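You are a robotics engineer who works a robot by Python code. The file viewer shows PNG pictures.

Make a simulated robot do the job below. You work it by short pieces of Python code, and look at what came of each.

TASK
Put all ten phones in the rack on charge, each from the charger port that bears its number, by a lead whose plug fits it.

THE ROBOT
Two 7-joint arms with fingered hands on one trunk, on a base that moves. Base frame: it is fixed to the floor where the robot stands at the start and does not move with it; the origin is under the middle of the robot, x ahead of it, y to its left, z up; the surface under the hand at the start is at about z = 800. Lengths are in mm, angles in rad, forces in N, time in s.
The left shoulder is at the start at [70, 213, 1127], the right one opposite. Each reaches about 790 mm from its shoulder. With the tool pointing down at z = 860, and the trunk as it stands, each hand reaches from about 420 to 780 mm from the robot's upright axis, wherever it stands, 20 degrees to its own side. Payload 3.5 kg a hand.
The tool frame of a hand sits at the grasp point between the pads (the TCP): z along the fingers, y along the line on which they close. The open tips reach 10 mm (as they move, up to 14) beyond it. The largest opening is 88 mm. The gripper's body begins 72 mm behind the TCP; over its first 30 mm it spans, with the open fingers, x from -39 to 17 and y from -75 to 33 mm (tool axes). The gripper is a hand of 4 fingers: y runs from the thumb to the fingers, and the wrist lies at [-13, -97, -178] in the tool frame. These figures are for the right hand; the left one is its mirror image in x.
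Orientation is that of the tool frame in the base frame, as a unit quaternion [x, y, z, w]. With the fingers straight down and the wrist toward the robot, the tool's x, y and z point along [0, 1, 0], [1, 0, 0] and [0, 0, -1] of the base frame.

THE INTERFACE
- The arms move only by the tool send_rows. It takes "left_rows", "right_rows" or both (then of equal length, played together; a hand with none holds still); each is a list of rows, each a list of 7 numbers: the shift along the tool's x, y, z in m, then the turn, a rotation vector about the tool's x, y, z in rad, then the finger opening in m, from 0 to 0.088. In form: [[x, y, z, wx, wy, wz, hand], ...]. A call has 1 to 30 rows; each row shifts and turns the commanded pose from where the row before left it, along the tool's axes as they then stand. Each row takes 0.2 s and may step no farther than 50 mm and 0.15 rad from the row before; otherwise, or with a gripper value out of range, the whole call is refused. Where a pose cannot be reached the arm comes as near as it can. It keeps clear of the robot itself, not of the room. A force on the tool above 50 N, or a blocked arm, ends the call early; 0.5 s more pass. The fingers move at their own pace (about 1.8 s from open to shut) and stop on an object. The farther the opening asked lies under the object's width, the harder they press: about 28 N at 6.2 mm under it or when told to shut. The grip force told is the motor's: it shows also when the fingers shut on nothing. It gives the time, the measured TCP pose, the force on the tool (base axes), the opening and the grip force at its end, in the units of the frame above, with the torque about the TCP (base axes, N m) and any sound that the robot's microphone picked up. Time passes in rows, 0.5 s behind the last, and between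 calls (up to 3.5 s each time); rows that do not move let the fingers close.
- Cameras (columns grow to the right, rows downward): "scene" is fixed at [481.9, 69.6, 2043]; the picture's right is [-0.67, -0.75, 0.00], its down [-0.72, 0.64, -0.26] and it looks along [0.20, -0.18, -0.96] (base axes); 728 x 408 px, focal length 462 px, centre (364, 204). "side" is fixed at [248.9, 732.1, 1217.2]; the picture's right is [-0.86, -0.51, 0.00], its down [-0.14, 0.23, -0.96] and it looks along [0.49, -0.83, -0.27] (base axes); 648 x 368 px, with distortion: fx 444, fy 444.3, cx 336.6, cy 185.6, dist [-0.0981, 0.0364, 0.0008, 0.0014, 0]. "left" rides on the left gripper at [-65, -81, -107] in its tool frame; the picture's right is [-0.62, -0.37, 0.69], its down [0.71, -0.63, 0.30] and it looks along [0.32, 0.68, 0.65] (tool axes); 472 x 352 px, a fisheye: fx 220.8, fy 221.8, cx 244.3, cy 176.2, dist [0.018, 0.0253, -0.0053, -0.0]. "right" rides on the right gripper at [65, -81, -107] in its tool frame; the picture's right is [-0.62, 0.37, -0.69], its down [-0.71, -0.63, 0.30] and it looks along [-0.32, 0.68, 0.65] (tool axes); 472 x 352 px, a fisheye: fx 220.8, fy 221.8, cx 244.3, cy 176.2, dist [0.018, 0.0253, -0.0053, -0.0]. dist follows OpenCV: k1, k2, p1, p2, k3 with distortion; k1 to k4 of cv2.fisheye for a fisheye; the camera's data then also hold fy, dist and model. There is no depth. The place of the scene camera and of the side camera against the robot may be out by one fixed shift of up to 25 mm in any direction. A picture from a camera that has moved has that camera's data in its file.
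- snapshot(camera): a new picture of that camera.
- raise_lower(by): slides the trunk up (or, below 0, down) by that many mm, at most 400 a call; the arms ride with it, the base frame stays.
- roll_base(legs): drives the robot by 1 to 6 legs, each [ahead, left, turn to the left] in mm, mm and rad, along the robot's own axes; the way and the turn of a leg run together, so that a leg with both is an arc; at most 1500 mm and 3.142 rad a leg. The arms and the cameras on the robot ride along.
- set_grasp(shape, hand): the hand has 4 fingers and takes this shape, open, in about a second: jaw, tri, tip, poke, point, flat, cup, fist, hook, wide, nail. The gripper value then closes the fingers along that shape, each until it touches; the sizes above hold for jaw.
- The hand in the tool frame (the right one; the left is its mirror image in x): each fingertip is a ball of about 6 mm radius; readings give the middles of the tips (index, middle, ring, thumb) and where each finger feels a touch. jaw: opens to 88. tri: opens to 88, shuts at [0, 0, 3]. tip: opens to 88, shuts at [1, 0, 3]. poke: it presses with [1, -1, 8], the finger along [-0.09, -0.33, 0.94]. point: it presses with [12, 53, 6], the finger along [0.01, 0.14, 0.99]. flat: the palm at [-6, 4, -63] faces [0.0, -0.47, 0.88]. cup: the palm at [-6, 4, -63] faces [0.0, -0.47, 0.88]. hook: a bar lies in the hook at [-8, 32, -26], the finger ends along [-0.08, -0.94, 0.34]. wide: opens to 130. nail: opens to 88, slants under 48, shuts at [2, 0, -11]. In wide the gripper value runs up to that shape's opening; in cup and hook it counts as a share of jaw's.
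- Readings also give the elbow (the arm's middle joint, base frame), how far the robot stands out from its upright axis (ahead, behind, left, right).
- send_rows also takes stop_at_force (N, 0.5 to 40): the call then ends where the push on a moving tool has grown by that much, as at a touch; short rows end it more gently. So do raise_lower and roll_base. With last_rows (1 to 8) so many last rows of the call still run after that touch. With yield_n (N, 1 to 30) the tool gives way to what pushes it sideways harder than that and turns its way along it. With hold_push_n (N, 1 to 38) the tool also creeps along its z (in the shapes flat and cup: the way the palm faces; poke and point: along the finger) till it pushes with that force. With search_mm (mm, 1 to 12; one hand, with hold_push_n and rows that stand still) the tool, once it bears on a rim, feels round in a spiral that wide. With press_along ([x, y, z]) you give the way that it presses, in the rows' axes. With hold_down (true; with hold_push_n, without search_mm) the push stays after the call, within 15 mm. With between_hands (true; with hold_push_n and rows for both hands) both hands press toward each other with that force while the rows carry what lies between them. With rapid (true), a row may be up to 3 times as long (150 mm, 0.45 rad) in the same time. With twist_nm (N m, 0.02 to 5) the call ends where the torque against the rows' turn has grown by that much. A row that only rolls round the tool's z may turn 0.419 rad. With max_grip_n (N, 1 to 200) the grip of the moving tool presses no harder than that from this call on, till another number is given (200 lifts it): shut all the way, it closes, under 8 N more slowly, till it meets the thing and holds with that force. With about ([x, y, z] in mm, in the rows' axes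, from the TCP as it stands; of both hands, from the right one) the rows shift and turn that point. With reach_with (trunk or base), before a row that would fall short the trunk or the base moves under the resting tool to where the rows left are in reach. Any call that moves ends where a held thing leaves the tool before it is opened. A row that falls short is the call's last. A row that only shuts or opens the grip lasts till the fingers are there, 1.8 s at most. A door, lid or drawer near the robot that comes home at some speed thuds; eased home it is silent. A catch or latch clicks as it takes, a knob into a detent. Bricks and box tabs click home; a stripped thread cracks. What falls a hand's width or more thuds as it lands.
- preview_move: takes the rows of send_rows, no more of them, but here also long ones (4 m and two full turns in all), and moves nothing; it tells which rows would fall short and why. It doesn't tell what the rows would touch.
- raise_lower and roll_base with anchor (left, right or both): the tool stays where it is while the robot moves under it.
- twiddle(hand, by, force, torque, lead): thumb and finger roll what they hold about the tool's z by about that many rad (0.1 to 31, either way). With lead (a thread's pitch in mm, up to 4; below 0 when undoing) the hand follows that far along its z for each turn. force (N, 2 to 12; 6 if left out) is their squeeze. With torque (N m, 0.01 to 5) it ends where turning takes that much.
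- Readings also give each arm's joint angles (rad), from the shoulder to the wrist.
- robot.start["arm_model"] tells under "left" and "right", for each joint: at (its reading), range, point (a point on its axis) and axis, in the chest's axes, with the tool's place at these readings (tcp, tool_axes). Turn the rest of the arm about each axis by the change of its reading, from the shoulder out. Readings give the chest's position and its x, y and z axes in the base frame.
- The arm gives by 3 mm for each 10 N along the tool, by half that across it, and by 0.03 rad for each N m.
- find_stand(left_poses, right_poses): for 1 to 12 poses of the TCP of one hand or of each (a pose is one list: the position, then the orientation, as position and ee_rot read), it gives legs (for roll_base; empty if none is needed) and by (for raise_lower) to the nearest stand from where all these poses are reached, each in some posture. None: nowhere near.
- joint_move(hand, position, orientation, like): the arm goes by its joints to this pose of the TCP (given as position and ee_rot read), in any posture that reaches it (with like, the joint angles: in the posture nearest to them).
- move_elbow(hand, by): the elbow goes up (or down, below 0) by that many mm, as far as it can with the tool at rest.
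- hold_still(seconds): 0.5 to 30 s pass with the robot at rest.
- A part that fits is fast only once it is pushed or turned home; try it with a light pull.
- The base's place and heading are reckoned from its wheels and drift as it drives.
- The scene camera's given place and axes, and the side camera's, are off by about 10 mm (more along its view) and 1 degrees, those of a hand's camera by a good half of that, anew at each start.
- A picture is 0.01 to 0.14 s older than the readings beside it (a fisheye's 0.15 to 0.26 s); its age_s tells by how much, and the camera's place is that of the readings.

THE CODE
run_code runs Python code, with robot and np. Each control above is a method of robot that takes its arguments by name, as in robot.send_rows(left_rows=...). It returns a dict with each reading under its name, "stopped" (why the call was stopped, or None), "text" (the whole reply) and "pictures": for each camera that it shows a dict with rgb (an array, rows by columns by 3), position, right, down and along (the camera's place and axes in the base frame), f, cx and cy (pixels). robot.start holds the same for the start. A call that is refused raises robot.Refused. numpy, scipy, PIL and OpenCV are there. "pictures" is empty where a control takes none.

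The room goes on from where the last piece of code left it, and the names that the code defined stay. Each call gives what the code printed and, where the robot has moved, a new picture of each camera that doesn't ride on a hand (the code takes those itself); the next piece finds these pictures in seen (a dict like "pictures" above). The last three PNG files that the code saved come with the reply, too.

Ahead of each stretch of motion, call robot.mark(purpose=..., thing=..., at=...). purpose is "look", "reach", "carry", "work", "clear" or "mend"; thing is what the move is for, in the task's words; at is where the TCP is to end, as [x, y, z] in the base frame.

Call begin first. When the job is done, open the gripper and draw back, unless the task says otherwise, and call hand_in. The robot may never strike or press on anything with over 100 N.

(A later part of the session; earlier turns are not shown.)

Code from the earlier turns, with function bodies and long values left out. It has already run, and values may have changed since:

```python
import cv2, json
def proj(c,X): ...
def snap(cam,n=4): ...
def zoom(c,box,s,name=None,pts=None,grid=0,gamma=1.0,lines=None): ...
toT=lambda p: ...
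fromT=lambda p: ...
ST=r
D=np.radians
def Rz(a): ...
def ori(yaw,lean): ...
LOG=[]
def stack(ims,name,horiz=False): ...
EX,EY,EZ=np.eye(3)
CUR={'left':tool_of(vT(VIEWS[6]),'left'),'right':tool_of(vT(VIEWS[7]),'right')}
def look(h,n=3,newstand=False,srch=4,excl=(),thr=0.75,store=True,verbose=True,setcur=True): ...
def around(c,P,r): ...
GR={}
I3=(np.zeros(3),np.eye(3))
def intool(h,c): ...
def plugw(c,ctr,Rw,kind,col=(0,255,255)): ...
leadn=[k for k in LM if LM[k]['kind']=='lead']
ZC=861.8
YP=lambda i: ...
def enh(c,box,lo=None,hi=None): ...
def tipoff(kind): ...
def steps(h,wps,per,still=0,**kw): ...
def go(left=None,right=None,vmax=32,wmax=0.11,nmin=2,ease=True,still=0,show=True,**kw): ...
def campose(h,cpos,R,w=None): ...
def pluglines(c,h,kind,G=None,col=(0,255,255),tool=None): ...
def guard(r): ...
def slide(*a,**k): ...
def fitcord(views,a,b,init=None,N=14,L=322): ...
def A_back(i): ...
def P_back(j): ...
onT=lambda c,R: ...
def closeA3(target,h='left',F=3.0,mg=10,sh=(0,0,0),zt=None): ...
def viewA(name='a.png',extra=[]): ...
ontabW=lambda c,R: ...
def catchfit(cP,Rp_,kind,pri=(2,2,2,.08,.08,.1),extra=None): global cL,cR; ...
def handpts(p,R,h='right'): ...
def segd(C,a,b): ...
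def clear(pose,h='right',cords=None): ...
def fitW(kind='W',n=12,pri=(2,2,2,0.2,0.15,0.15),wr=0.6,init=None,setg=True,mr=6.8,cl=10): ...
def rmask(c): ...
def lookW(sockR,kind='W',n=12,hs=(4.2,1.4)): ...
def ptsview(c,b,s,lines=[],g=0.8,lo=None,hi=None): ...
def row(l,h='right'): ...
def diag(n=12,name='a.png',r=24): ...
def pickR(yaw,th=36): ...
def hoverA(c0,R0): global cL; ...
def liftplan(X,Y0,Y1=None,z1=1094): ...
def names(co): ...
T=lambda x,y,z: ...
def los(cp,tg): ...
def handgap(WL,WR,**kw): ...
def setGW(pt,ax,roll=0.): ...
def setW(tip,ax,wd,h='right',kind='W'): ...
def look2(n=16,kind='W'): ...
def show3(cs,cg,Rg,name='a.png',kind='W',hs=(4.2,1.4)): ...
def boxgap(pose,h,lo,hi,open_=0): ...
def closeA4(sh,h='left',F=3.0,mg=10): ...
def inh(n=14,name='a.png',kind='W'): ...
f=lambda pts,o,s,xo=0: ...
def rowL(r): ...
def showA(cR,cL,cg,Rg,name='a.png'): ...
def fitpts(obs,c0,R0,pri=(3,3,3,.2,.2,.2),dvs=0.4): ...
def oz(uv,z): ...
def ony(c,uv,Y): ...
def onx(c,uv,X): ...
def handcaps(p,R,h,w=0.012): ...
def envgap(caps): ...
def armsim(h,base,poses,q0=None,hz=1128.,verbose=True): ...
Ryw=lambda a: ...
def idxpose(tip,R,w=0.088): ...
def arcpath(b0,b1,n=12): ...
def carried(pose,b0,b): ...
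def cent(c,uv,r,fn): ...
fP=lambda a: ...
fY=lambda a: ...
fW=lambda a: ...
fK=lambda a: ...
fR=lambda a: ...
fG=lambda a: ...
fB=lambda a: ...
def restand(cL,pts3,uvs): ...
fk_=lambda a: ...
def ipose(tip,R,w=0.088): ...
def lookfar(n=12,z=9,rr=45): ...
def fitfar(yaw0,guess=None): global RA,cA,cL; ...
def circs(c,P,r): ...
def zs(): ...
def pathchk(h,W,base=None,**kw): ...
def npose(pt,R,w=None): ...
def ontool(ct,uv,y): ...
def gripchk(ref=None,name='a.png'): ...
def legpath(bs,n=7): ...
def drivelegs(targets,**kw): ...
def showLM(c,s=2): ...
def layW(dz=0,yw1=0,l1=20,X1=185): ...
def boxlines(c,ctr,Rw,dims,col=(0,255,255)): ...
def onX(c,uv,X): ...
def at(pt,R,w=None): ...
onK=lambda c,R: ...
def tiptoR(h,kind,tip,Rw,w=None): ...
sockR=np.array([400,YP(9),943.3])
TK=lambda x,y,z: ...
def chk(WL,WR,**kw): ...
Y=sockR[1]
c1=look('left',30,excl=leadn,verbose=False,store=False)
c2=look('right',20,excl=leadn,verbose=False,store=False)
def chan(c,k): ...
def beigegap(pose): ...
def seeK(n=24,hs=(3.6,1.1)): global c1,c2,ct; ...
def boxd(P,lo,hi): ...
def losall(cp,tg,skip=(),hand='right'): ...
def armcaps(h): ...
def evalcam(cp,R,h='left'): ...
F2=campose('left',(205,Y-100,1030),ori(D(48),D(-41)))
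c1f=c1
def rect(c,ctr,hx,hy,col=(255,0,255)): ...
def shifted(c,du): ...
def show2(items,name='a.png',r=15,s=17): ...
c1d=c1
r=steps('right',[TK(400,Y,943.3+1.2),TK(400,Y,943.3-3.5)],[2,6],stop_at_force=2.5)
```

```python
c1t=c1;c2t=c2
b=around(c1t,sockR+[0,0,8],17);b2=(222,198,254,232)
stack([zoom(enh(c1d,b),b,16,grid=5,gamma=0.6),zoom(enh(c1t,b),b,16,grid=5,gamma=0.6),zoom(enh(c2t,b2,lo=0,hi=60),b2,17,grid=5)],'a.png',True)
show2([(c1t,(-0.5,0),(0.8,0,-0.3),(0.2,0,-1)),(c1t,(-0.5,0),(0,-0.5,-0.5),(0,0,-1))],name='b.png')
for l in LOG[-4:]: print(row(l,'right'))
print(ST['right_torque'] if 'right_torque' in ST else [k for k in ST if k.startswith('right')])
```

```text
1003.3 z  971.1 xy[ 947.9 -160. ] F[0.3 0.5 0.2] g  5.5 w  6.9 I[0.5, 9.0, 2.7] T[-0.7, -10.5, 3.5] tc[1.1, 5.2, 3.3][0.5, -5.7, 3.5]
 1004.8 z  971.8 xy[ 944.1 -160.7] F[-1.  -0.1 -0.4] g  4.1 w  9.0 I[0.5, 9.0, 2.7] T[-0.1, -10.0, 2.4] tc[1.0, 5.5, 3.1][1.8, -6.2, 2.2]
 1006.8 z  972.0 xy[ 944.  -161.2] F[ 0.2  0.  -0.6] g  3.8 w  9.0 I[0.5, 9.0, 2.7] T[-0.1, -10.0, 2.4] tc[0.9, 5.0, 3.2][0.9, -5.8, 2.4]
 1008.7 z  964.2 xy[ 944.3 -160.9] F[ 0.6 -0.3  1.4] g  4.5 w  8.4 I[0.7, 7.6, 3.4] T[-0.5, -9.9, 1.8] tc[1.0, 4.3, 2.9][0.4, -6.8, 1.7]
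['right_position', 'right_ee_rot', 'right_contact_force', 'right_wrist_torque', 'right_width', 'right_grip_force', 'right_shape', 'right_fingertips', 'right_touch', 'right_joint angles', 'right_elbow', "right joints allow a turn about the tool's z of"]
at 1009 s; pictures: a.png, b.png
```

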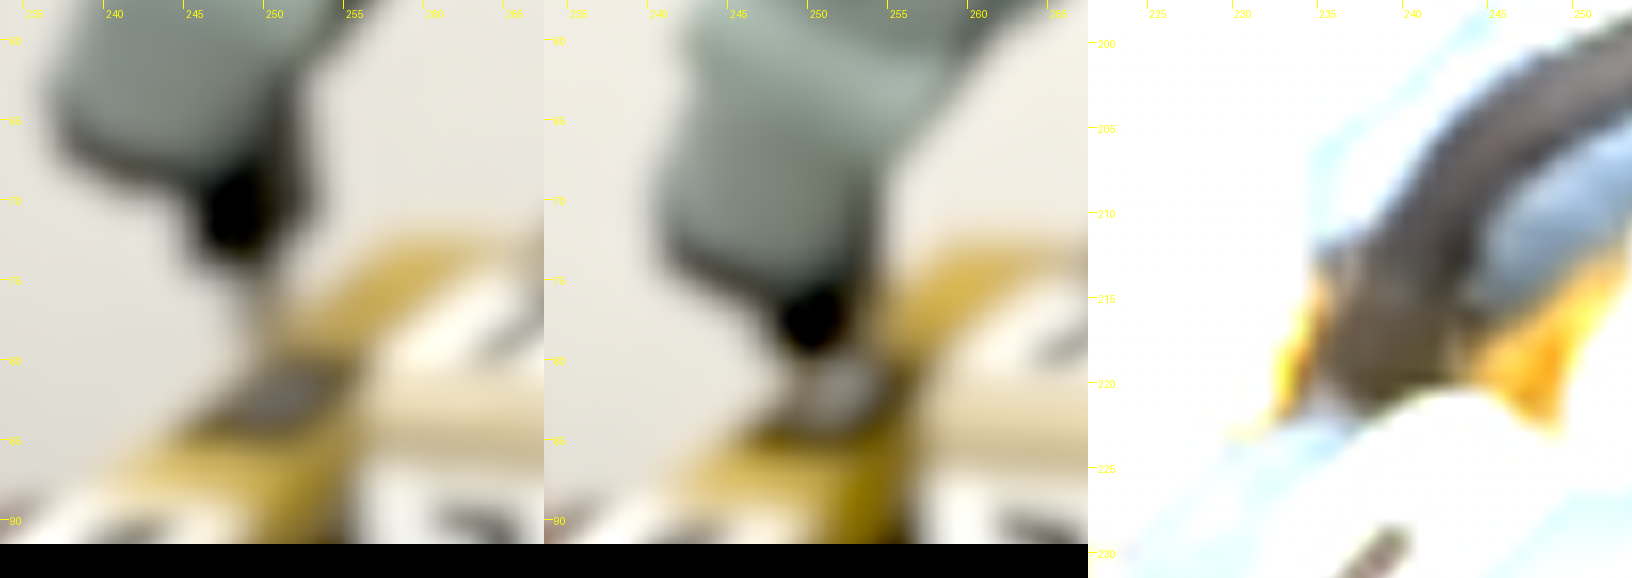

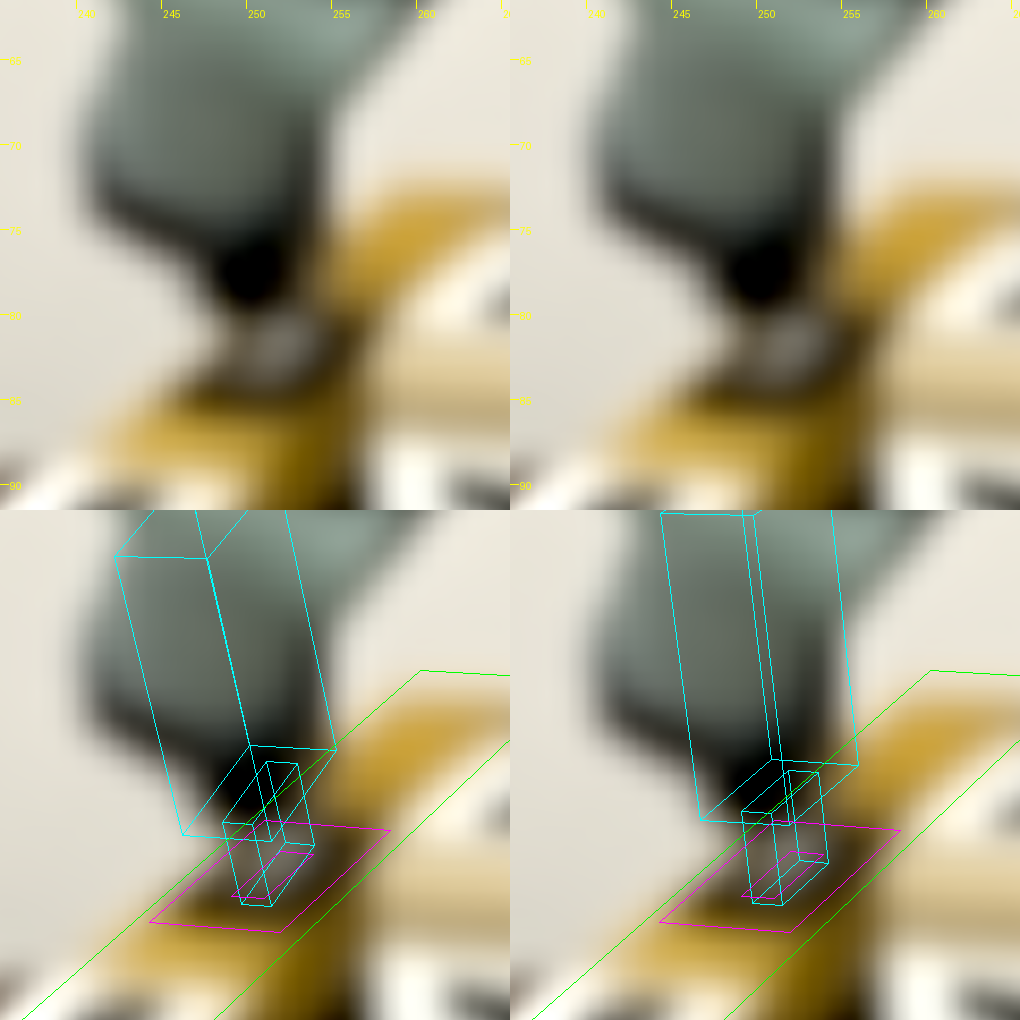

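```python
prevt=-99
for i,l in enumerate(LOG):
    if 'right_position' not in l: continue
    p=toT(l['right_position'])
    if 955<p[2]<1000 and l['right_grip_force']>2 and l['t']>440 and l['t']<900 and abs(l['right_position'][2]-p[2])<1e-6:
        if l['t']-prevt>12: print('---')
        prevt=l['t'];print(i,row(l,'right')[:150])
```

```text
0.1, -5.6, 2.8]
228   501.1 z  977.4 xy[974.4 -66.6] F[-0.2 -0.9  0.3] g  6.2 w  3.6 I[0.9, 8.3, 4.3] T[1.5, -9.9, 2.1] tc[0.8, 4.4, 4.1][0.0, -5.9, 2.9]
229   502.6 z  977.5 xy[974.9 -64.5] F[-0.6 -0.2  3. ] g  8.6 w  4.1 I[3.2, 7.6, 4.6] T[-0.3, -9.7, 2.3] tc[2.0, 4.8, 4.0][0.9, -7.3, 3.0]
230   504.2 z  975.9 xy[974.  -64.9] F[1.1 0.1 4.9] g 12.9 w  2.9 I[1.9, 8.6, 3.5] T[3.1, -9.3, 1.3] tc[1.7, 5.1, 4.1][1.8, -5.5, 3.5]
231   505.8 z  972.4 xy[976.4 -62.3] F[ 1.5  0.9 10.2] g 20.2 w  3.0 I[1.3, 8.6, 4.5] T[3.3, -9.1, 2.3] tc[1.3, 5.9, 4.6][2.8, -5.4, 2.1]
232   507.8 z  972.6 xy[972.3 -68.5] F[1.2 2.  7.5] g 16.8 w  2.2 I[1.5, 6.9, 4.1] T[0.1, -8.9, 1.3] tc[0.7, 4.5, 4.0][0.4, -5.9, 2.7]
233   509.1 z  972.2 xy[972.4 -68.6] F[ 1.4  1.5 11.9] g 21.8 w  2.8 I[1.9, 7.7, 4.4] T[0.1, -8.9, 1.3] tc[1.4, 5.2, 3.3][0.9, -6.3, 2.2]
234   510.7 z  969.8 xy[973.2 -64.7] F[ 0.5  0.3 10.1] g 22.2 w  2.6 I[0.8, 7.1, 3.9] T[0.1, -8.9, 1.3] tc[0.5, 4.6, 4.1][0.6, -5.4, 2.7]
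---
264   589.6 z  984.9 xy[ 951. -122.] F[ 1.1  0.  -0.2] g  3.6 w  8.1 I[1.6, 7.7, 3.2] T[0.2, -7.5, 2.3] tc[0.1, 2.1, 2.6][1.0, -3.4, 2.0]
265   592.0 z  964.3 xy[ 950.1 -121.6] F[-0.1 -0.  -0.3] g  2.4 w  8.1 I[1.6, 7.7, 3.2] T[0.2, -7.5, 2.3] tc[0.0, 1.8, 2.9][0.1, -2.3, 1.6]
266   592.6 z  963.8 xy[ 951.9 -123.7] F[-0.2 -0.3  0.1] g  3.1 w  8.1 I[1.6, 7.7, 3.2] T[0.2, -7.5, 2.3] tc[-0.1, 2.0, 2.8][1.0, -2.4, 2.5]
267   594.0 z  960.5 xy[ 951.6 -124. ] F[-0.3  0.8  1.6] g  3.2 w  8.4 I[0.6, 7.3, 2.1] T[0.2, -7.5, 2.3] tc[-0.1, 1.8, 3.6][0.8, -2.8, 1.6]
268   594.9 z  958.7 xy[ 952.  -123.1] F[-0.  -0.6  2.5] g  3.5 w  8.4 I[0.6, 7.3, 2.1] T[0.2, -7.5, 2.3] tc[1.0, 2.3, 2.9][1.4, -2.2, 2.2]
269   595.6 z  956.8 xy[ 951.3 -122. ] F[-0.2  0.2  2.2] g  2.8 w  8.4 I[0.6, 5.6, 1.9] T[0.2, -7.5, 2.3] tc[0.6, 3.2, 3.2][0.0, -2.7, 3.4]
270   596.5 z  956.2 xy[ 951.4 -122.6] F[-0.3  0.   4.1] g  2.8 w  8.5 I[0.6, 5.6, 1.9] T[0.2, -7.5, 2.3] tc[0.7, 3.4, 4.2][0.0, -4.3, 3.9]
271   597.4 z  955.8 xy[ 951.5 -122.3] F[-0.2 -0.2  4.8] g  4.5 w  7.7 I[1.6, 5.8, 1.6] T[0.2, -7.5, 2.3] tc[0.7, 2.8, 3.7][0.4, -4.1, 2.7]
---
305   660.2 z  972.1 xy[866.    0.1] F[-0.6 -0.4  0.3] g  5.7 w  8.2 I[1.1, 9.7, 3.4] T[1.0, -11.1, 1.7] tc[1.0, 5.3, 4.2][1.2, -7.5, 2.2]
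306   661.9 z  995.9 xy[898.2  27.2] F[ 0.  -0.3 -0.1] g  5.7 w  9.6 I[1.1, 9.7, 3.4] T[0.4, -11.2, 1.6] tc[0.6, 5.4, 2.4][-0.2, -7.1, 2.0]
309   668.2 z  998.1 xy[1017.8    8.5] F[-0.1 -0.1  0.2] g  6.1 w  9.6 I[1.1, 9.7, 3.4] T[0.4, -11.2, 1.6] tc[1.7, 4.3, 2.7][-0.5, -6.8, 2.2]
310   669.8 z  995.5 xy[1019.5    8. ] F[-0.8  0.5 -0.2] g  6.0 w  9.7 I[1.1, 9.7, 3.4] T[0.4, -11.2, 1.6] tc[1.1, 5.6, 2.7][-0.1, -6.9, 1.4]
311   671.3 z  993.1 xy[1019.3    8.4] F[-0.5  0.   3.2] g 10.0 w  8.6 I[3.4, 7.8, 3.1] T[0.4, -11.2, 1.6] tc[2.0, 4.5, 3.1][1.1, -6.3, 1.7]
312   672.6 z  993.3 xy[1017.7    7.3] F[-0.2  0.4  3.2] g  9.6 w  8.6 I[3.4, 7.8, 3.1] T[0.4, -11.2, 1.6] tc[2.9, 4.2, 3.6][1.0, -6.9, 2.2]
313   674.4 z  993.7 xy[1016.7    5.3] F[-0.  -0.2  3.1] g 10.1 w  8.6 I[2.9, 6.6, 3.4] T[-0.6, -11.5, 2.1] tc[2.1, 3.9, 2.8][0.4, -7.0, 3.2]
314   676.7 z  996.6 xy[1020.9    6.6] F[-0.8  0.1 -0.9] g  5.8 w  6.7 I[1.5, 7.6, 3.1] T[0.3, -11.7, 2.7] tc[0.8, 4.6, 3.0][-0.2, -8.0, 3.3]
315   678.1 z  994.8 xy[1020.4    6.4] F[-0.3 -1.2  1.3] g  5.7 w  6.7 I[1.5, 7.6, 3.1] T[0.3, -11.7, 2.7] tc[0.7, 3.4, 2.9][0.8, -8.1, 3.2]
316   679.3 z  993.3 xy[1020.2    6.6] F[-0.7  0.2  4.6] g  9.5 w  6.5 I[1.9, 7.0, 3.5] T[-0.4, -12.1, 2.1] tc[0.8, 4.3, 3.3][1.0, -8.1, 2.8]
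317   680.7 z  991.7 xy[1019.4    6.2] F[-1.2  0.1  8.7] g 15.5 w  5.8 I[1.7, 6.3, 3.3] T[-0.4, -12.1, 2.1] tc[2.0, 3.9, 3.1][0.2, -8.4, 2.1]
318   682.5 z  996.1 xy[1019.6    6.8] F[ 0.5 -0.1 -1.1] g  5.9 w  3.9 I[0.7, 8.2, 3.9] T[-1.8, -12.0, 3.1] tc[-0.2, 3.9, 4.3][-1.4, -8.0, 2.8]
319   684.9 z  996.6 xy[1019.9    7.3] F[ 0.  -0.3  0.2] g  6.1 w  3.9 I[0.7, 8.2, 3.9] T[-1.8, -12.0, 3.1] tc[0.1, 4.4, 4.4][-0.6, -7.9, 3.6]
320   686.6 z  993.9 xy[1020.5    7.4] F[-0.9  0.5  7.3] g 15.2 w  3.6 I[2.0, 7.0, 4.4] T[-2.3, -10.7, 3.4] tc[1.0, 4.3, 3.2][-0.9, -7.9, 3.1]
321   688.3 z  990.8 xy[1019.8    8.3] F[-1.   0.6 10.1] g 20.9 w  2.4 I[1.0, 5.9, 4.1] T[-2.3, -10.7, 3.4] tc[1.1, 3.9, 3.2][-1.1, -7.6, 3.1]
322   690.0 z  987.1 xy[1021.4    7.7] F[-0.7  0.3 11.9] g 22.6 w  1.3 I[1.0, 5.9, 4.1] T[-2.6, -10.4, 1.5] tc[1.0, 4.6, 4.6][-1.2, -8.5, 2.7]
---
341   736.3 z  990.3 xy[990. -48.] F[ 0.3  0.3 -0.1] g  6.2 w  6.7 I[0.6, 10.0, 2.4] T[1.0, -9.2, 2.4] tc[0.8, 6.7, 3.5][-0.2, -5.1, 2.7]
342   737.3 z  986.8 xy[991.9 -48.4] F[ 0.  -0.1  0.6] g  5.6 w  6.7 I[0.6, 10.0, 2.4] T[1.0, -9.2, 2.4] tc[0.7, 7.5, 3.6][-0.4, -5.3, 2.8]
343   738.2 z  985.3 xy[991.3 -46.8] F[ 0.1 -0.1  0.2] g  5.8 w  6.7 I[0.6, 10.0, 2.4] T[1.0, -9.2, 2.4] tc[0.6, 7.5, 3.4][-0.3, -5.6, 2.8]
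344   739.9 z  985.0 xy[990.7 -48.5] F[-0.   0.4  1.2] g  6.2 w  6.7 I[0.6, 10.0, 2.4] T[1.0, -9.2, 2.4] tc[1.2, 6.9, 2.1][0.7, -4.9, 2.8]
345   741.3 z  982.0 xy[991.5 -48.3] F[0.5 0.1 6.2] g 14.9 w  6.1 I[0.0, 10.1, 4.0] T[0.3, -7.7, 1.9] tc[0.2, 7.4, 2.7][-0.6, -3.7, 1.8]
346   742.9 z  980.0 xy[991.5 -48.7] F[ 0.9 -0.4 10.8] g 20.9 w  6.3 I[0.0, 11.0, 3.3] T[0.7, -5.5, 1.6] tc[0.6, 9.4, 2.7][1.9, -3.1, 2.4]
347   744.2 z  981.7 xy[991.3 -45.9] F[0.8 0.2 4.4] g  7.9 w  6.4 I[1.6, 10.8, 3.8] T[0.0, -7.3, 2.4] tc[1.0, 9.5, 3.3][0.7, -2.5, 2.9]
348   745.5 z  987.6 xy[990.5 -47.2] F[ 0.  -0.1  0.1] g  6.8 w  4.3 I[1.6, 10.8, 3.8] T[0.8, -9.1, 2.9] tc[0.5, 7.9, 3.9][-0.3, -3.3, 3.7]
349   747.4 z  987.5 xy[990.6 -46.9] F[ 0.3 -0.2 -0.2] g  7.2 w  4.3 I[0.8, 10.3, 3.6] T[0.8, -9.1, 2.9] tc[1.1, 8.0, 4.5][0.4, -4.4, 3.4]
350   748.6 z  986.1 xy[992.2 -46. ] F[ 0.1  0.2 -0.2] g  7.6 w  4.3 I[0.8, 10.3, 3.6] T[0.8, -9.1, 2.9] tc[0.5, 7.7, 4.6][-0.4, -4.1, 3.3]
351   749.3 z  985.3 xy[990.5 -45. ] F[0.6 0.6 0.5] g  6.5 w  4.3 I[1.4, 11.7, 3.9] T[0.8, -9.1, 2.9] tc[0.6, 7.9, 3.9][0.4, -4.0, 2.5]
352   750.5 z  980.9 xy[991.6 -44.8] F[-0.9  0.2  3.8] g 12.5 w  4.3 I[4.9, 9.7, 4.2] T[-2.6, -6.7, 2.8] tc[4.2, 7.4, 3.9][-0.9, -4.4, 2.2]
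353   752.1 z  984.3 xy[990.4 -47.1] F[-0.1  0.1  0.3] g  5.3 w  3.8 I[1.2, 8.3, 3.5] T[-1.0, -8.2, 2.9] tc[-0.7, 5.0, 3.1][0.5, -7.8, 3.4]
354   755.3 z  984.5 xy[990.  -47.4] F[0.2 0.  0.4] g  4.7 w  2.7 I[1.2, 8.3, 3.5] T[-0.9, -8.7, 3.0] tc[0.1, 4.2, 3.1][-1.1, -7.7, 2.5]
355   757.2 z  986.3 xy[993.1 -47.1] F[ 0.3  0.1 -0.4] g  4.5 w  2.7 I[1.2, 8.3, 3.5] T[-0.9, -8.7, 3.0] tc[0.8, 4.6, 3.5][-1.4, -8.2, 2.7]
356   758.1 z  985.5 xy[994.8 -48.2] F[ 0.2 -0.4 -0.2] g  5.2 w  2.7 I[1.2, 8.3, 3.5] T[-0.9, -8.7, 3.0] tc[0.7, 4.2, 2.3][-0.9, -8.5, 2.7]
357   759.8 z  981.7 xy[993.5 -48.8] F[ 0.2 -1.   1.6] g  4.8 w  2.8 I[1.2, 8.3, 3.5] T[-0.9, -8.7, 3.0] tc[0.7, 4.0, 2.7][0.0, -7.8, 3.3]
358   761.0 z  982.0 xy[993.  -48.7] F[0.6 0.3 4.6] g  8.0 w  3.9 I[1.2, 8.3, 3.5] T[-0.7, -7.7, 2.6] tc[0.6, 4.8, 2.7][-0.5, -7.0, 1.6]
359   762.4 z  978.0 xy[993.  -50.5] F[0.7 0.  8.7] g 13.3 w  3.0 I[1.5, 9.1, 3.8] T[-0.4, -6.5, 1.3] tc[0.7, 5.2, 2.9][0.4, -6.9, 2.3]
360   764.4 z  974.6 xy[993.  -50.1] F[ 0.4 -0.  12.5] g 19.0 w  2.7 I[2.4, 7.7, 4.6] T[0.4, -7.1, 2.0] tc[0.4, 4.5, 2.8][0.2, -7.3, 2.3]
---
382   816.0 z  999.2 xy[ 961.9 -103. ] F[-0.  -0.1  0.1] g  6.7 w  5.1 I[0.9, 9.4, 3.9] T[0.1, -11.2, 3.0] tc[1.3, 5.2, 4.8][0.3, -6.2, 2.9]
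383   818.4 z  999.2 xy[ 961.6 -103.5] F[-0.1  0.1  0. ] g  5.9 w  5.1 I[0.9, 9.4, 3.9] T[0.1, -11.2, 3.0] tc[1.7, 4.8, 4.0][0.1, -6.2, 2.8]
384   819.4 z  996.6 xy[ 965.2 -103.8] F[ 0.1 -0.2 -0.1] g  6.0 w  5.1 I[0.9, 9.4, 3.9] T[0.1, -11.2, 3.0] tc[0.9, 5.5, 3.4][0.6, -6.5, 3.2]
385   821.3 z  993.3 xy[ 963.8 -104. ] F[-0.2 -0.2  2.3] g  6.2 w  5.1 I[0.9, 9.4, 3.9] T[0.1, -11.2, 3.0] tc[0.7, 5.1, 3.8][-0.2, -6.4, 2.6]
386   822.7 z  989.8 xy[ 962.4 -103.1] F[ 0.3 -0.2  6.4] g  8.9 w  5.0 I[1.6, 7.8, 5.3] T[0.2, -9.9, 2.0] tc[2.1, 5.9, 3.8][1.5, -5.8, 2.6]
387   824.9 z  983.6 xy[ 963.8 -103.6] F[-0.3 -0.2 11.5] g 16.2 w  5.0 I[1.5, 8.4, 4.1] T[0.2, -9.9, 2.0] tc[1.0, 6.2, 4.0][-0.3, -6.4, 3.0]
at 1009 s; pictures: none, as the robot has not moved
```

```python
def shiftof(a,b,box):
    x0,y0,x1,y1=box;A=np.asarray(a['rgb'],np.float32).mean(2);B=np.asarray(b['rgb'],np.float32).mean(2)
    Tm=A[y0:y1,x0:x1];Wm=np.array([[1,0,x0],[0,1,y0]],np.float32)
    cc,Wm=cv2.findTransformECC(Tm,B,Wm,cv2.MOTION_TRANSLATION,(3,100,1e-5),None,1);return (Wm[:,2]-[x0,y0]).round(2),round(cc,3)
for nm,P_,r_ in[('yellow label',[362,YP(9),925],8),('beige label',[362,YP(10),945],8),('brown',[362,YP(8),910],8),('teal',[362,YP(7),950],8),('plug8',[308,YP(8),872],10),('n8',[280,YP(8),ZC],10)]:
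    b=around(c1d,np.array(P_,float),r_);print(nm,b,shiftof(c1d,c1t,b),(proj(c1t,np.array(P_,float))-proj(c1d,np.array(P_,float))).round(2))
zoom(c1t,(150,20,330,200),5,grid=20,name='a.png')
```

```text
yellow label (228, 107, 244, 123) (array([0.9 , 0.63]), 0.999) [[0.65 0.66]]
beige label (256, 91, 272, 107) (array([1.09, 0.52]), 0.997) [[0.84 0.6 ]]
brown (206, 116, 222, 132) (array([0.73, 0.49]), 0.997) [[0.51 0.67]]
teal (174, 81, 190, 97) (array([0.46, 0.29]), 0.993) [[0.34 0.54]]
plug8 (184, 174, 204, 194) (array([-0.18, -0.11]), 1.0) [[0.52 0.96]]
n8 (172, 200, 192, 220) (array([ 0.14, -0.12]), 0.993) [[0.51 1.09]]
at 1009 s; pictures: a.png
```

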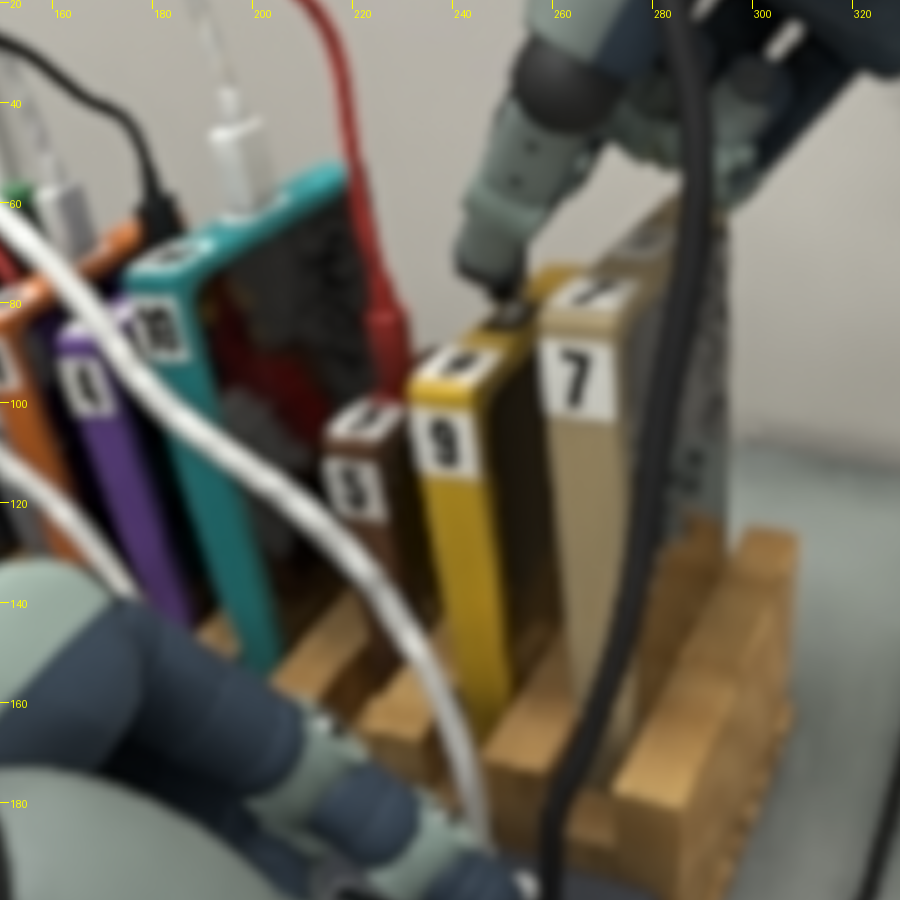

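```python
p,R=CUR['right']
r=steps('right',[(p+[0,0,3.2],R)],[2],still=1,max_grip_n=6.5)
guard(r);seeK()
```

```text
t 1009.8 stopped None [] cmd [0.  0.  3.2] read [1.56 0.03 4.1 ] F [ 0.47 -0.88  0.  ] g 6.8 right_touch: [[1.9, 3.9, 3.3], -, -, [0.5, -6.7, 2.3]]
tip-sock [0.69 0.15 2.16] [ 0.  0. -1.] nlm 7 7  1009.8 z  968.3 xy[ 945.7 -161.6] F[ 0.5 -0.9  0. ] g  6.8 w  7.8 I[1.7, 7.1, 3.5] T[0.2, -8.7, 2.1] tc[1.9, 3.9, 3.3][0.5, -6.7, 2.3]
at 1010 s; pictures: scene, side, a.png, b.png
```

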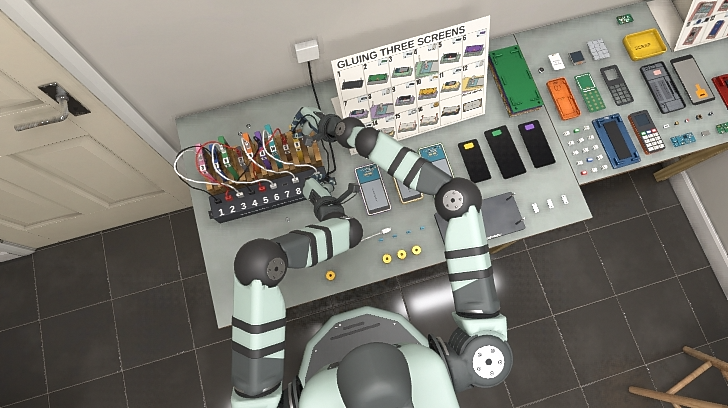

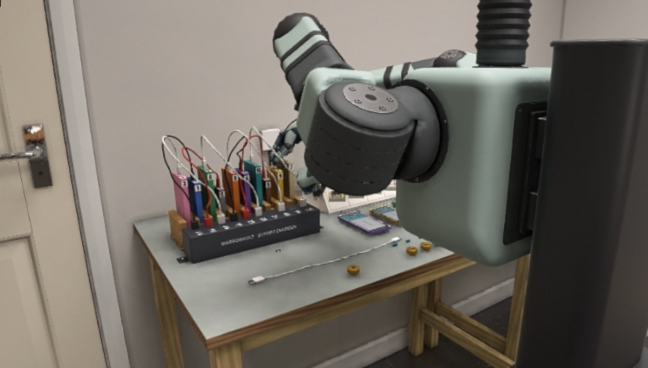

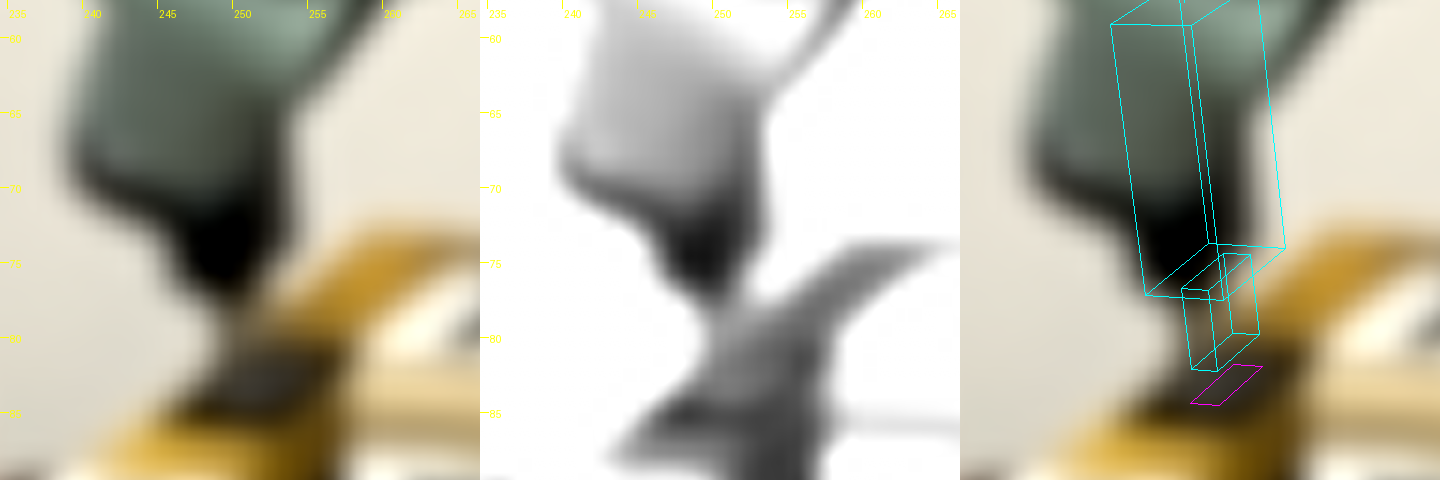

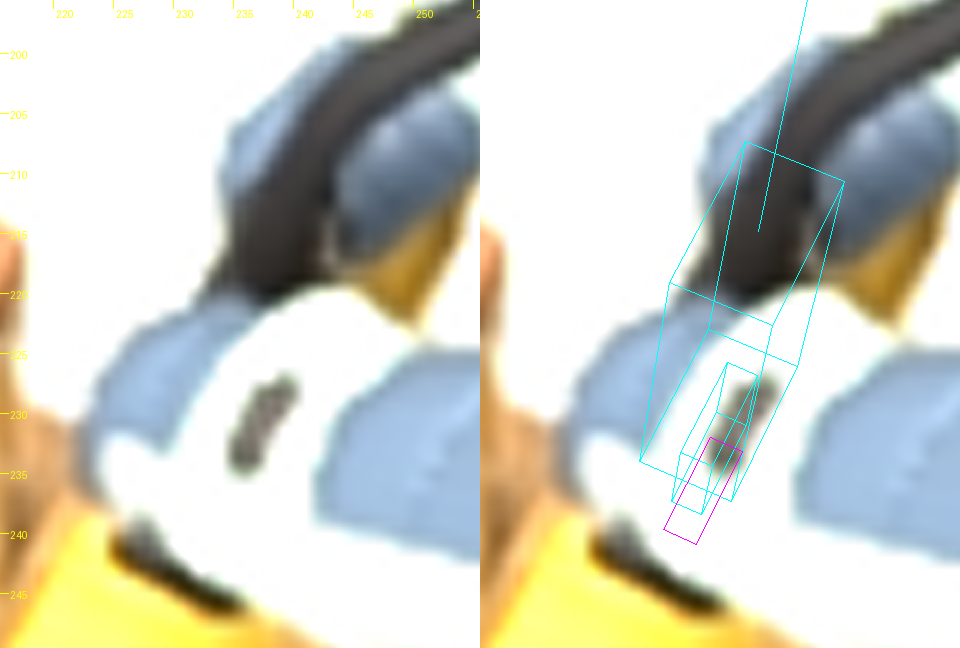

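```python
ct=intool('right',snap('right',30));b=(226,202,250,226);ims=[]
e=enh(ct,b,lo=0,hi=130)
ims.append(zoom(e,b,18,grid=5,gamma=0.7))
for ro in(0,6,12):
    ax=np.array([-0.62,0.03,0.785]);n=np.array([0.785,0,0.62]);y=np.cos(D(ro))*EY+np.sin(D(ro))*n;y-=ax*(y@ax);y/=np.linalg.norm(y);Rg=np.array([np.cross(y,ax),y,ax]).T
    rear=np.array([2.9,-1.2,-0.9]);ims.append(zoom(e,b,18,gamma=0.7,lines=pluglines(ct,'right','K',G=(rear+ax*9.6,Rg),tool=I3)))
stack(ims,'a.png',True)
cth=intool('right',c2t['v']['c'])
b=around(c1,sockR+[0,0,8],14);ims=[zoom(enh(c1,b),b,16,grid=5,gamma=0.8)]
for ro in(0,6,12):
    Rw=Rz(D(ro))@ori(0,0);cg=sockR+[0,0.3,2.4]-Rw[:,2]*tipoff('K');ims.append(zoom(enh(c1,b),b,16,gamma=0.8,lines=plugw(c1,cg,Rw,'K')+rect(c1,sockR,8.3,4.3)+rect(c1,sockR,3.6,1.1)))
stack(ims,'b.png',True)
```

```text
at 1010 s; pictures: a.png, b.png
```

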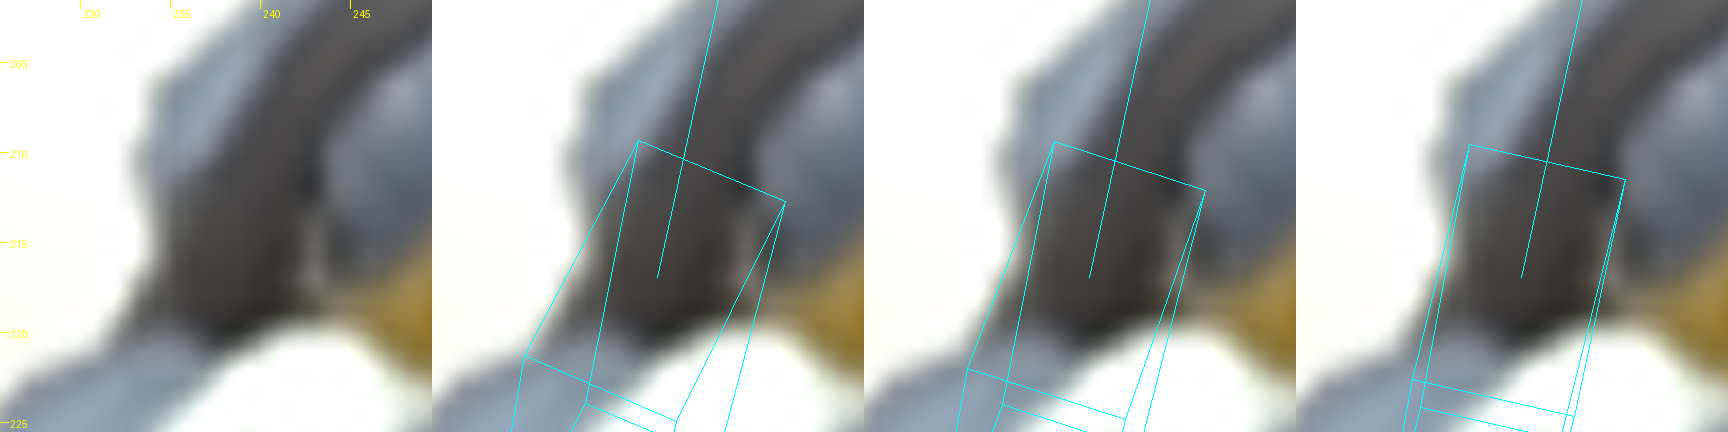

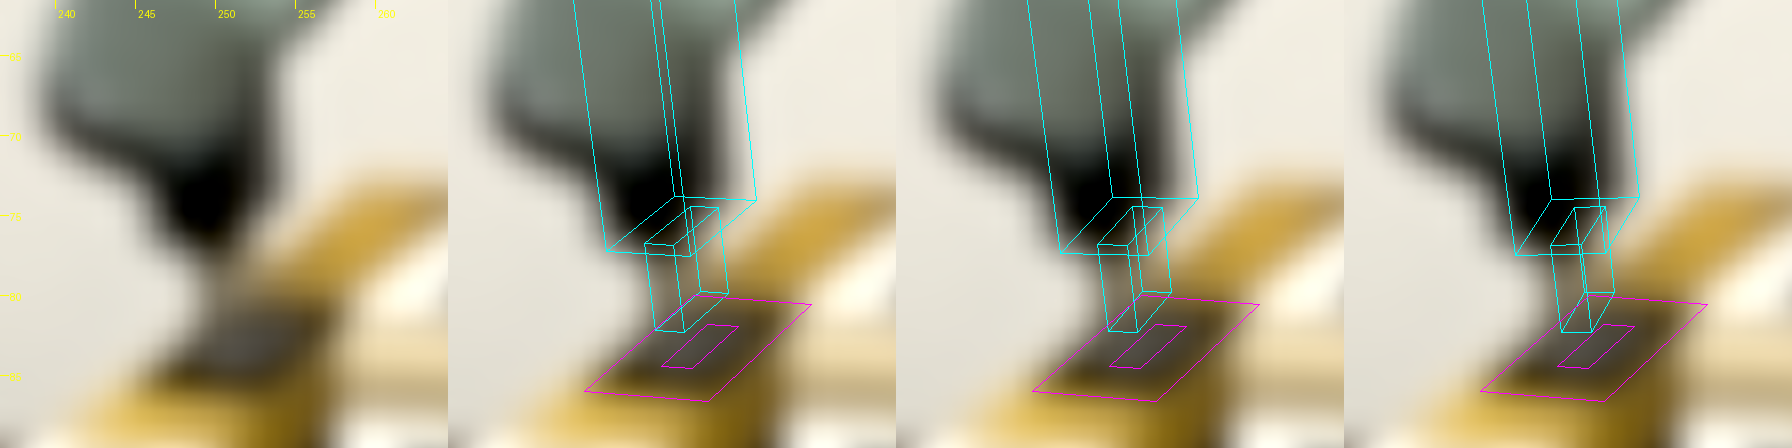

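```python
setW(sockR+[-0.1,0.55,2.4],(0.02,0,-1),Rz(D(4))@EX,'right','K');print(GR['right'][0],GR['right'][1].round(2))
r=steps('right',[TK(400,Y,943.3+1.2),TK(400,Y,943.3-3.5)],[2,7],stop_at_force=3)
guard(r);seeK()
```

```text
[-1.5  -1.88  5.07] [[ 0.77  0.07 -0.63]
 [-0.07  1.    0.02]
 [ 0.63  0.03  0.78]]
t 1012.5 stopped stopped in row 9 (right hand): the force [] cmd [ 0.36 -0.68 -5.94] read [ 1.17 -0.29 -3.5 ] F [ 1.03 -0.25  1.6 ] g 6.7 right_touch: [[0.9, 3.4, 2.2], -, -, [0.9, -7.1, 2.1]]
dead reckoning far from reading [-1.95 -1.84 -2.49 -0.01 -0.01  0.03]
tip-sock [-0.25  0.05 -0.49] [-0. -0. -1.] nlm 6 5  1012.5 z  964.8 xy[ 946.6 -162.4] F[ 1.  -0.2  1.6] g  6.7 w  8.3 I[1.7, 7.1, 3.5] T[1.2, -8.7, 2.5] tc[0.9, 3.4, 2.2][0.9, -7.1, 2.1]
at 1013 s; pictures: scene, side, a.png, b.png
```

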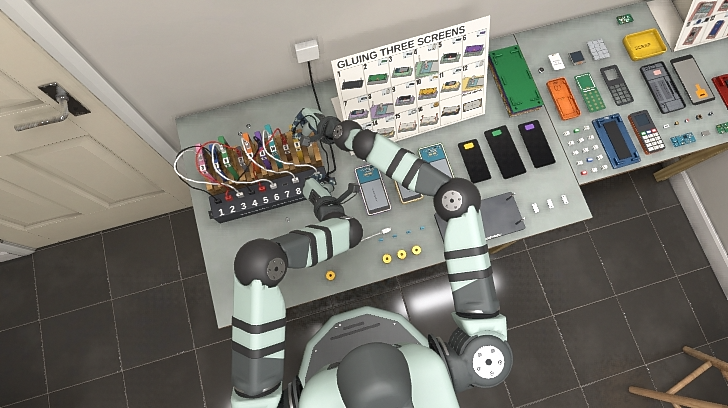

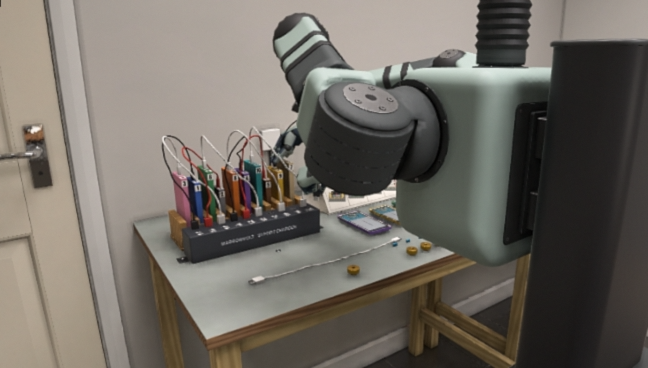

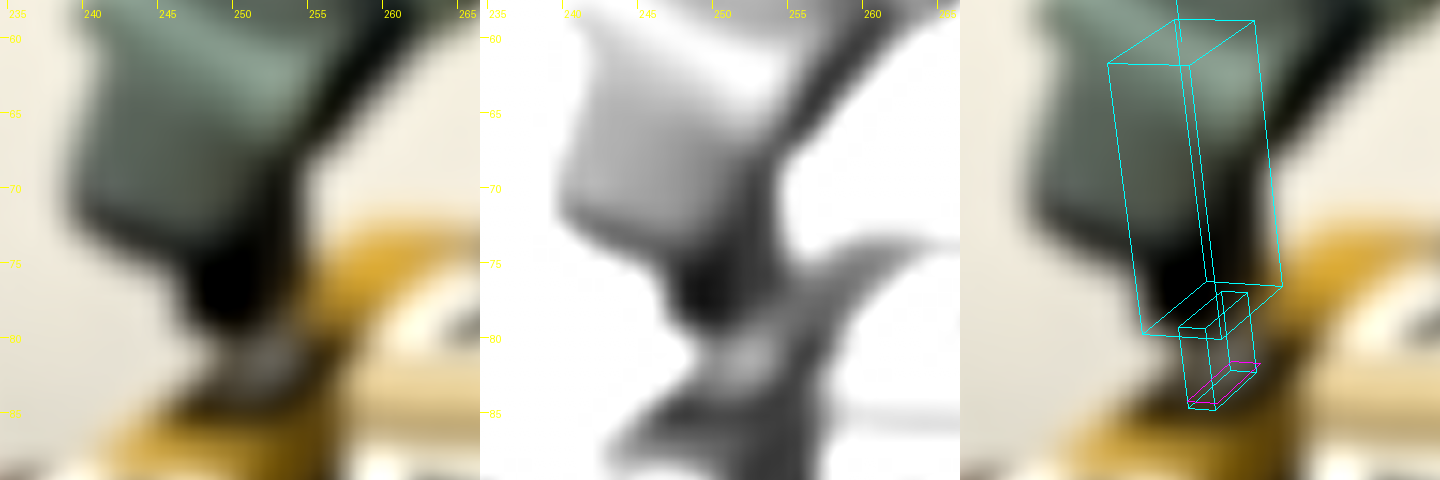

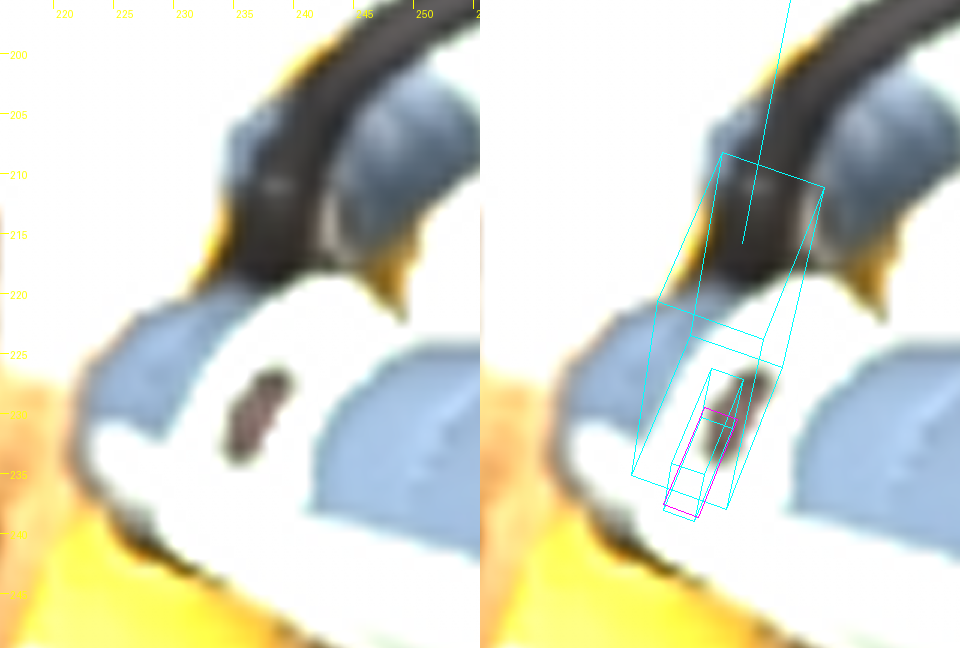

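```python
r=slide('right',5.5,[0,0,0],n=2,still=4,max_grip_n=8)
seeK();print(beigegap(CUR['right']))
```

```text
t 1014.1 stopped: None []
  right T [ 402.1 -320.   964.2] F [ 0.7 -0.1  3.3] w 6.1 g 8.5 q [ 1.82  0.23  1.06  1.09  0.41 -0.1  -0.15]  [[0.0, 5.1, 2.9], -, -, [1.8, -6.2, 2.1]]
moved [-0.52  1.2  -0.6 ] meanF [ 0.74 -0.06  3.33]
tip-sock [ 0.34  0.27 -1.6 ] [-0.  0. -1.] nlm 6 5  1014.1 z  964.2 xy[ 946.7 -161.1] F[ 0.7 -0.1  3.3] g  8.5 w  6.1 I[1.3, 8.1, 2.7] T[2.1, -9.1, 2.3] tc[0.0, 5.1, 2.9][1.8, -6.2, 2.1]
(np.float64(2.4), 10)
at 1014 s; pictures: scene, side, a.png, b.png
```

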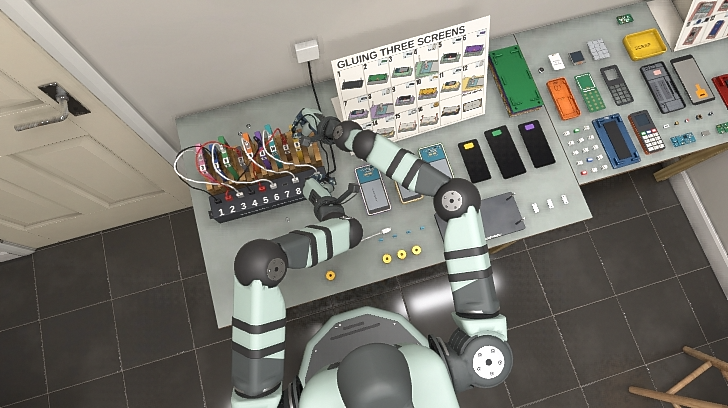

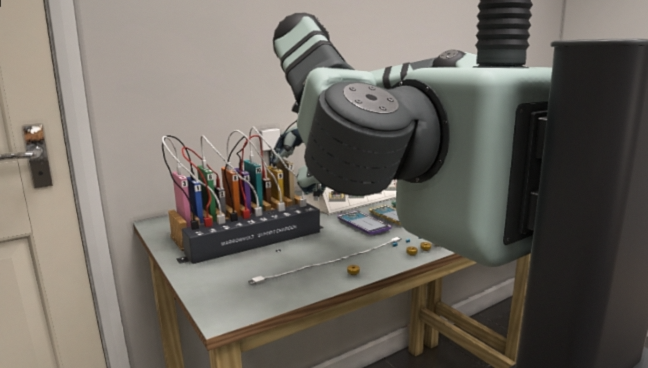

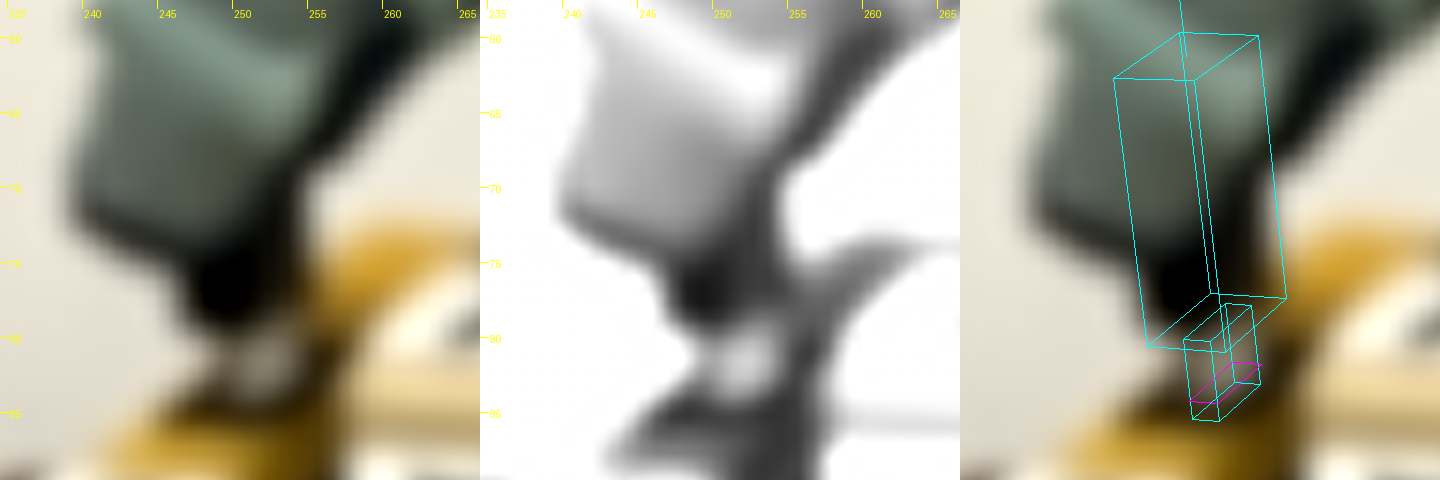

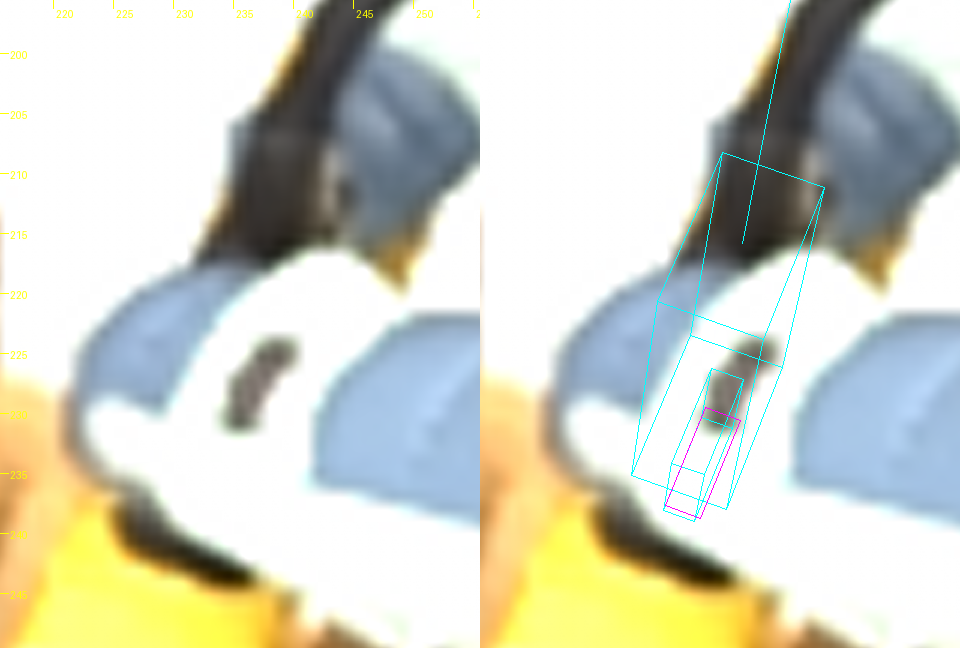

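```python
c2=look('right',30,excl=leadn,verbose=True,store=False,setcur=False)
b=(205,195,265,275);e=enh(c2,b)
Rw=ori(0,0);cg=sockR-Rw[:,2]*tipoff('K')
L=plugw(c2,cg,Rw,'K')+rect(c2,sockR,8.3,4.3)+rect(c2,sockR,3.6,1.1)+rect(c2,sockR,35,5.6,(0,255,0))
stack([zoom(e,b,11,grid=5,gamma=0.7),zoom(e,b,11,gamma=0.7,lines=L)],'a.png',True)
show2([(c1,(0,0),(0,0,0),(0,0,-1)),(c1,(0,0),(1.2,-0.5,0),(0,0,-1))],name='b.png',r=13,s=19)
print(c2['v']['M'].keys())
```

```text
right n 7 inl 4 med 0.61 dv [ 0.46 -0.29 -1.63] [-1.41  1.34 -2.91] sd [0.33 0.34 0.44]
dict_keys(['lab2', 'lab4', 'lab6', 'lab8', 'lab9'])
at 1014 s; pictures: a.png, b.png
```

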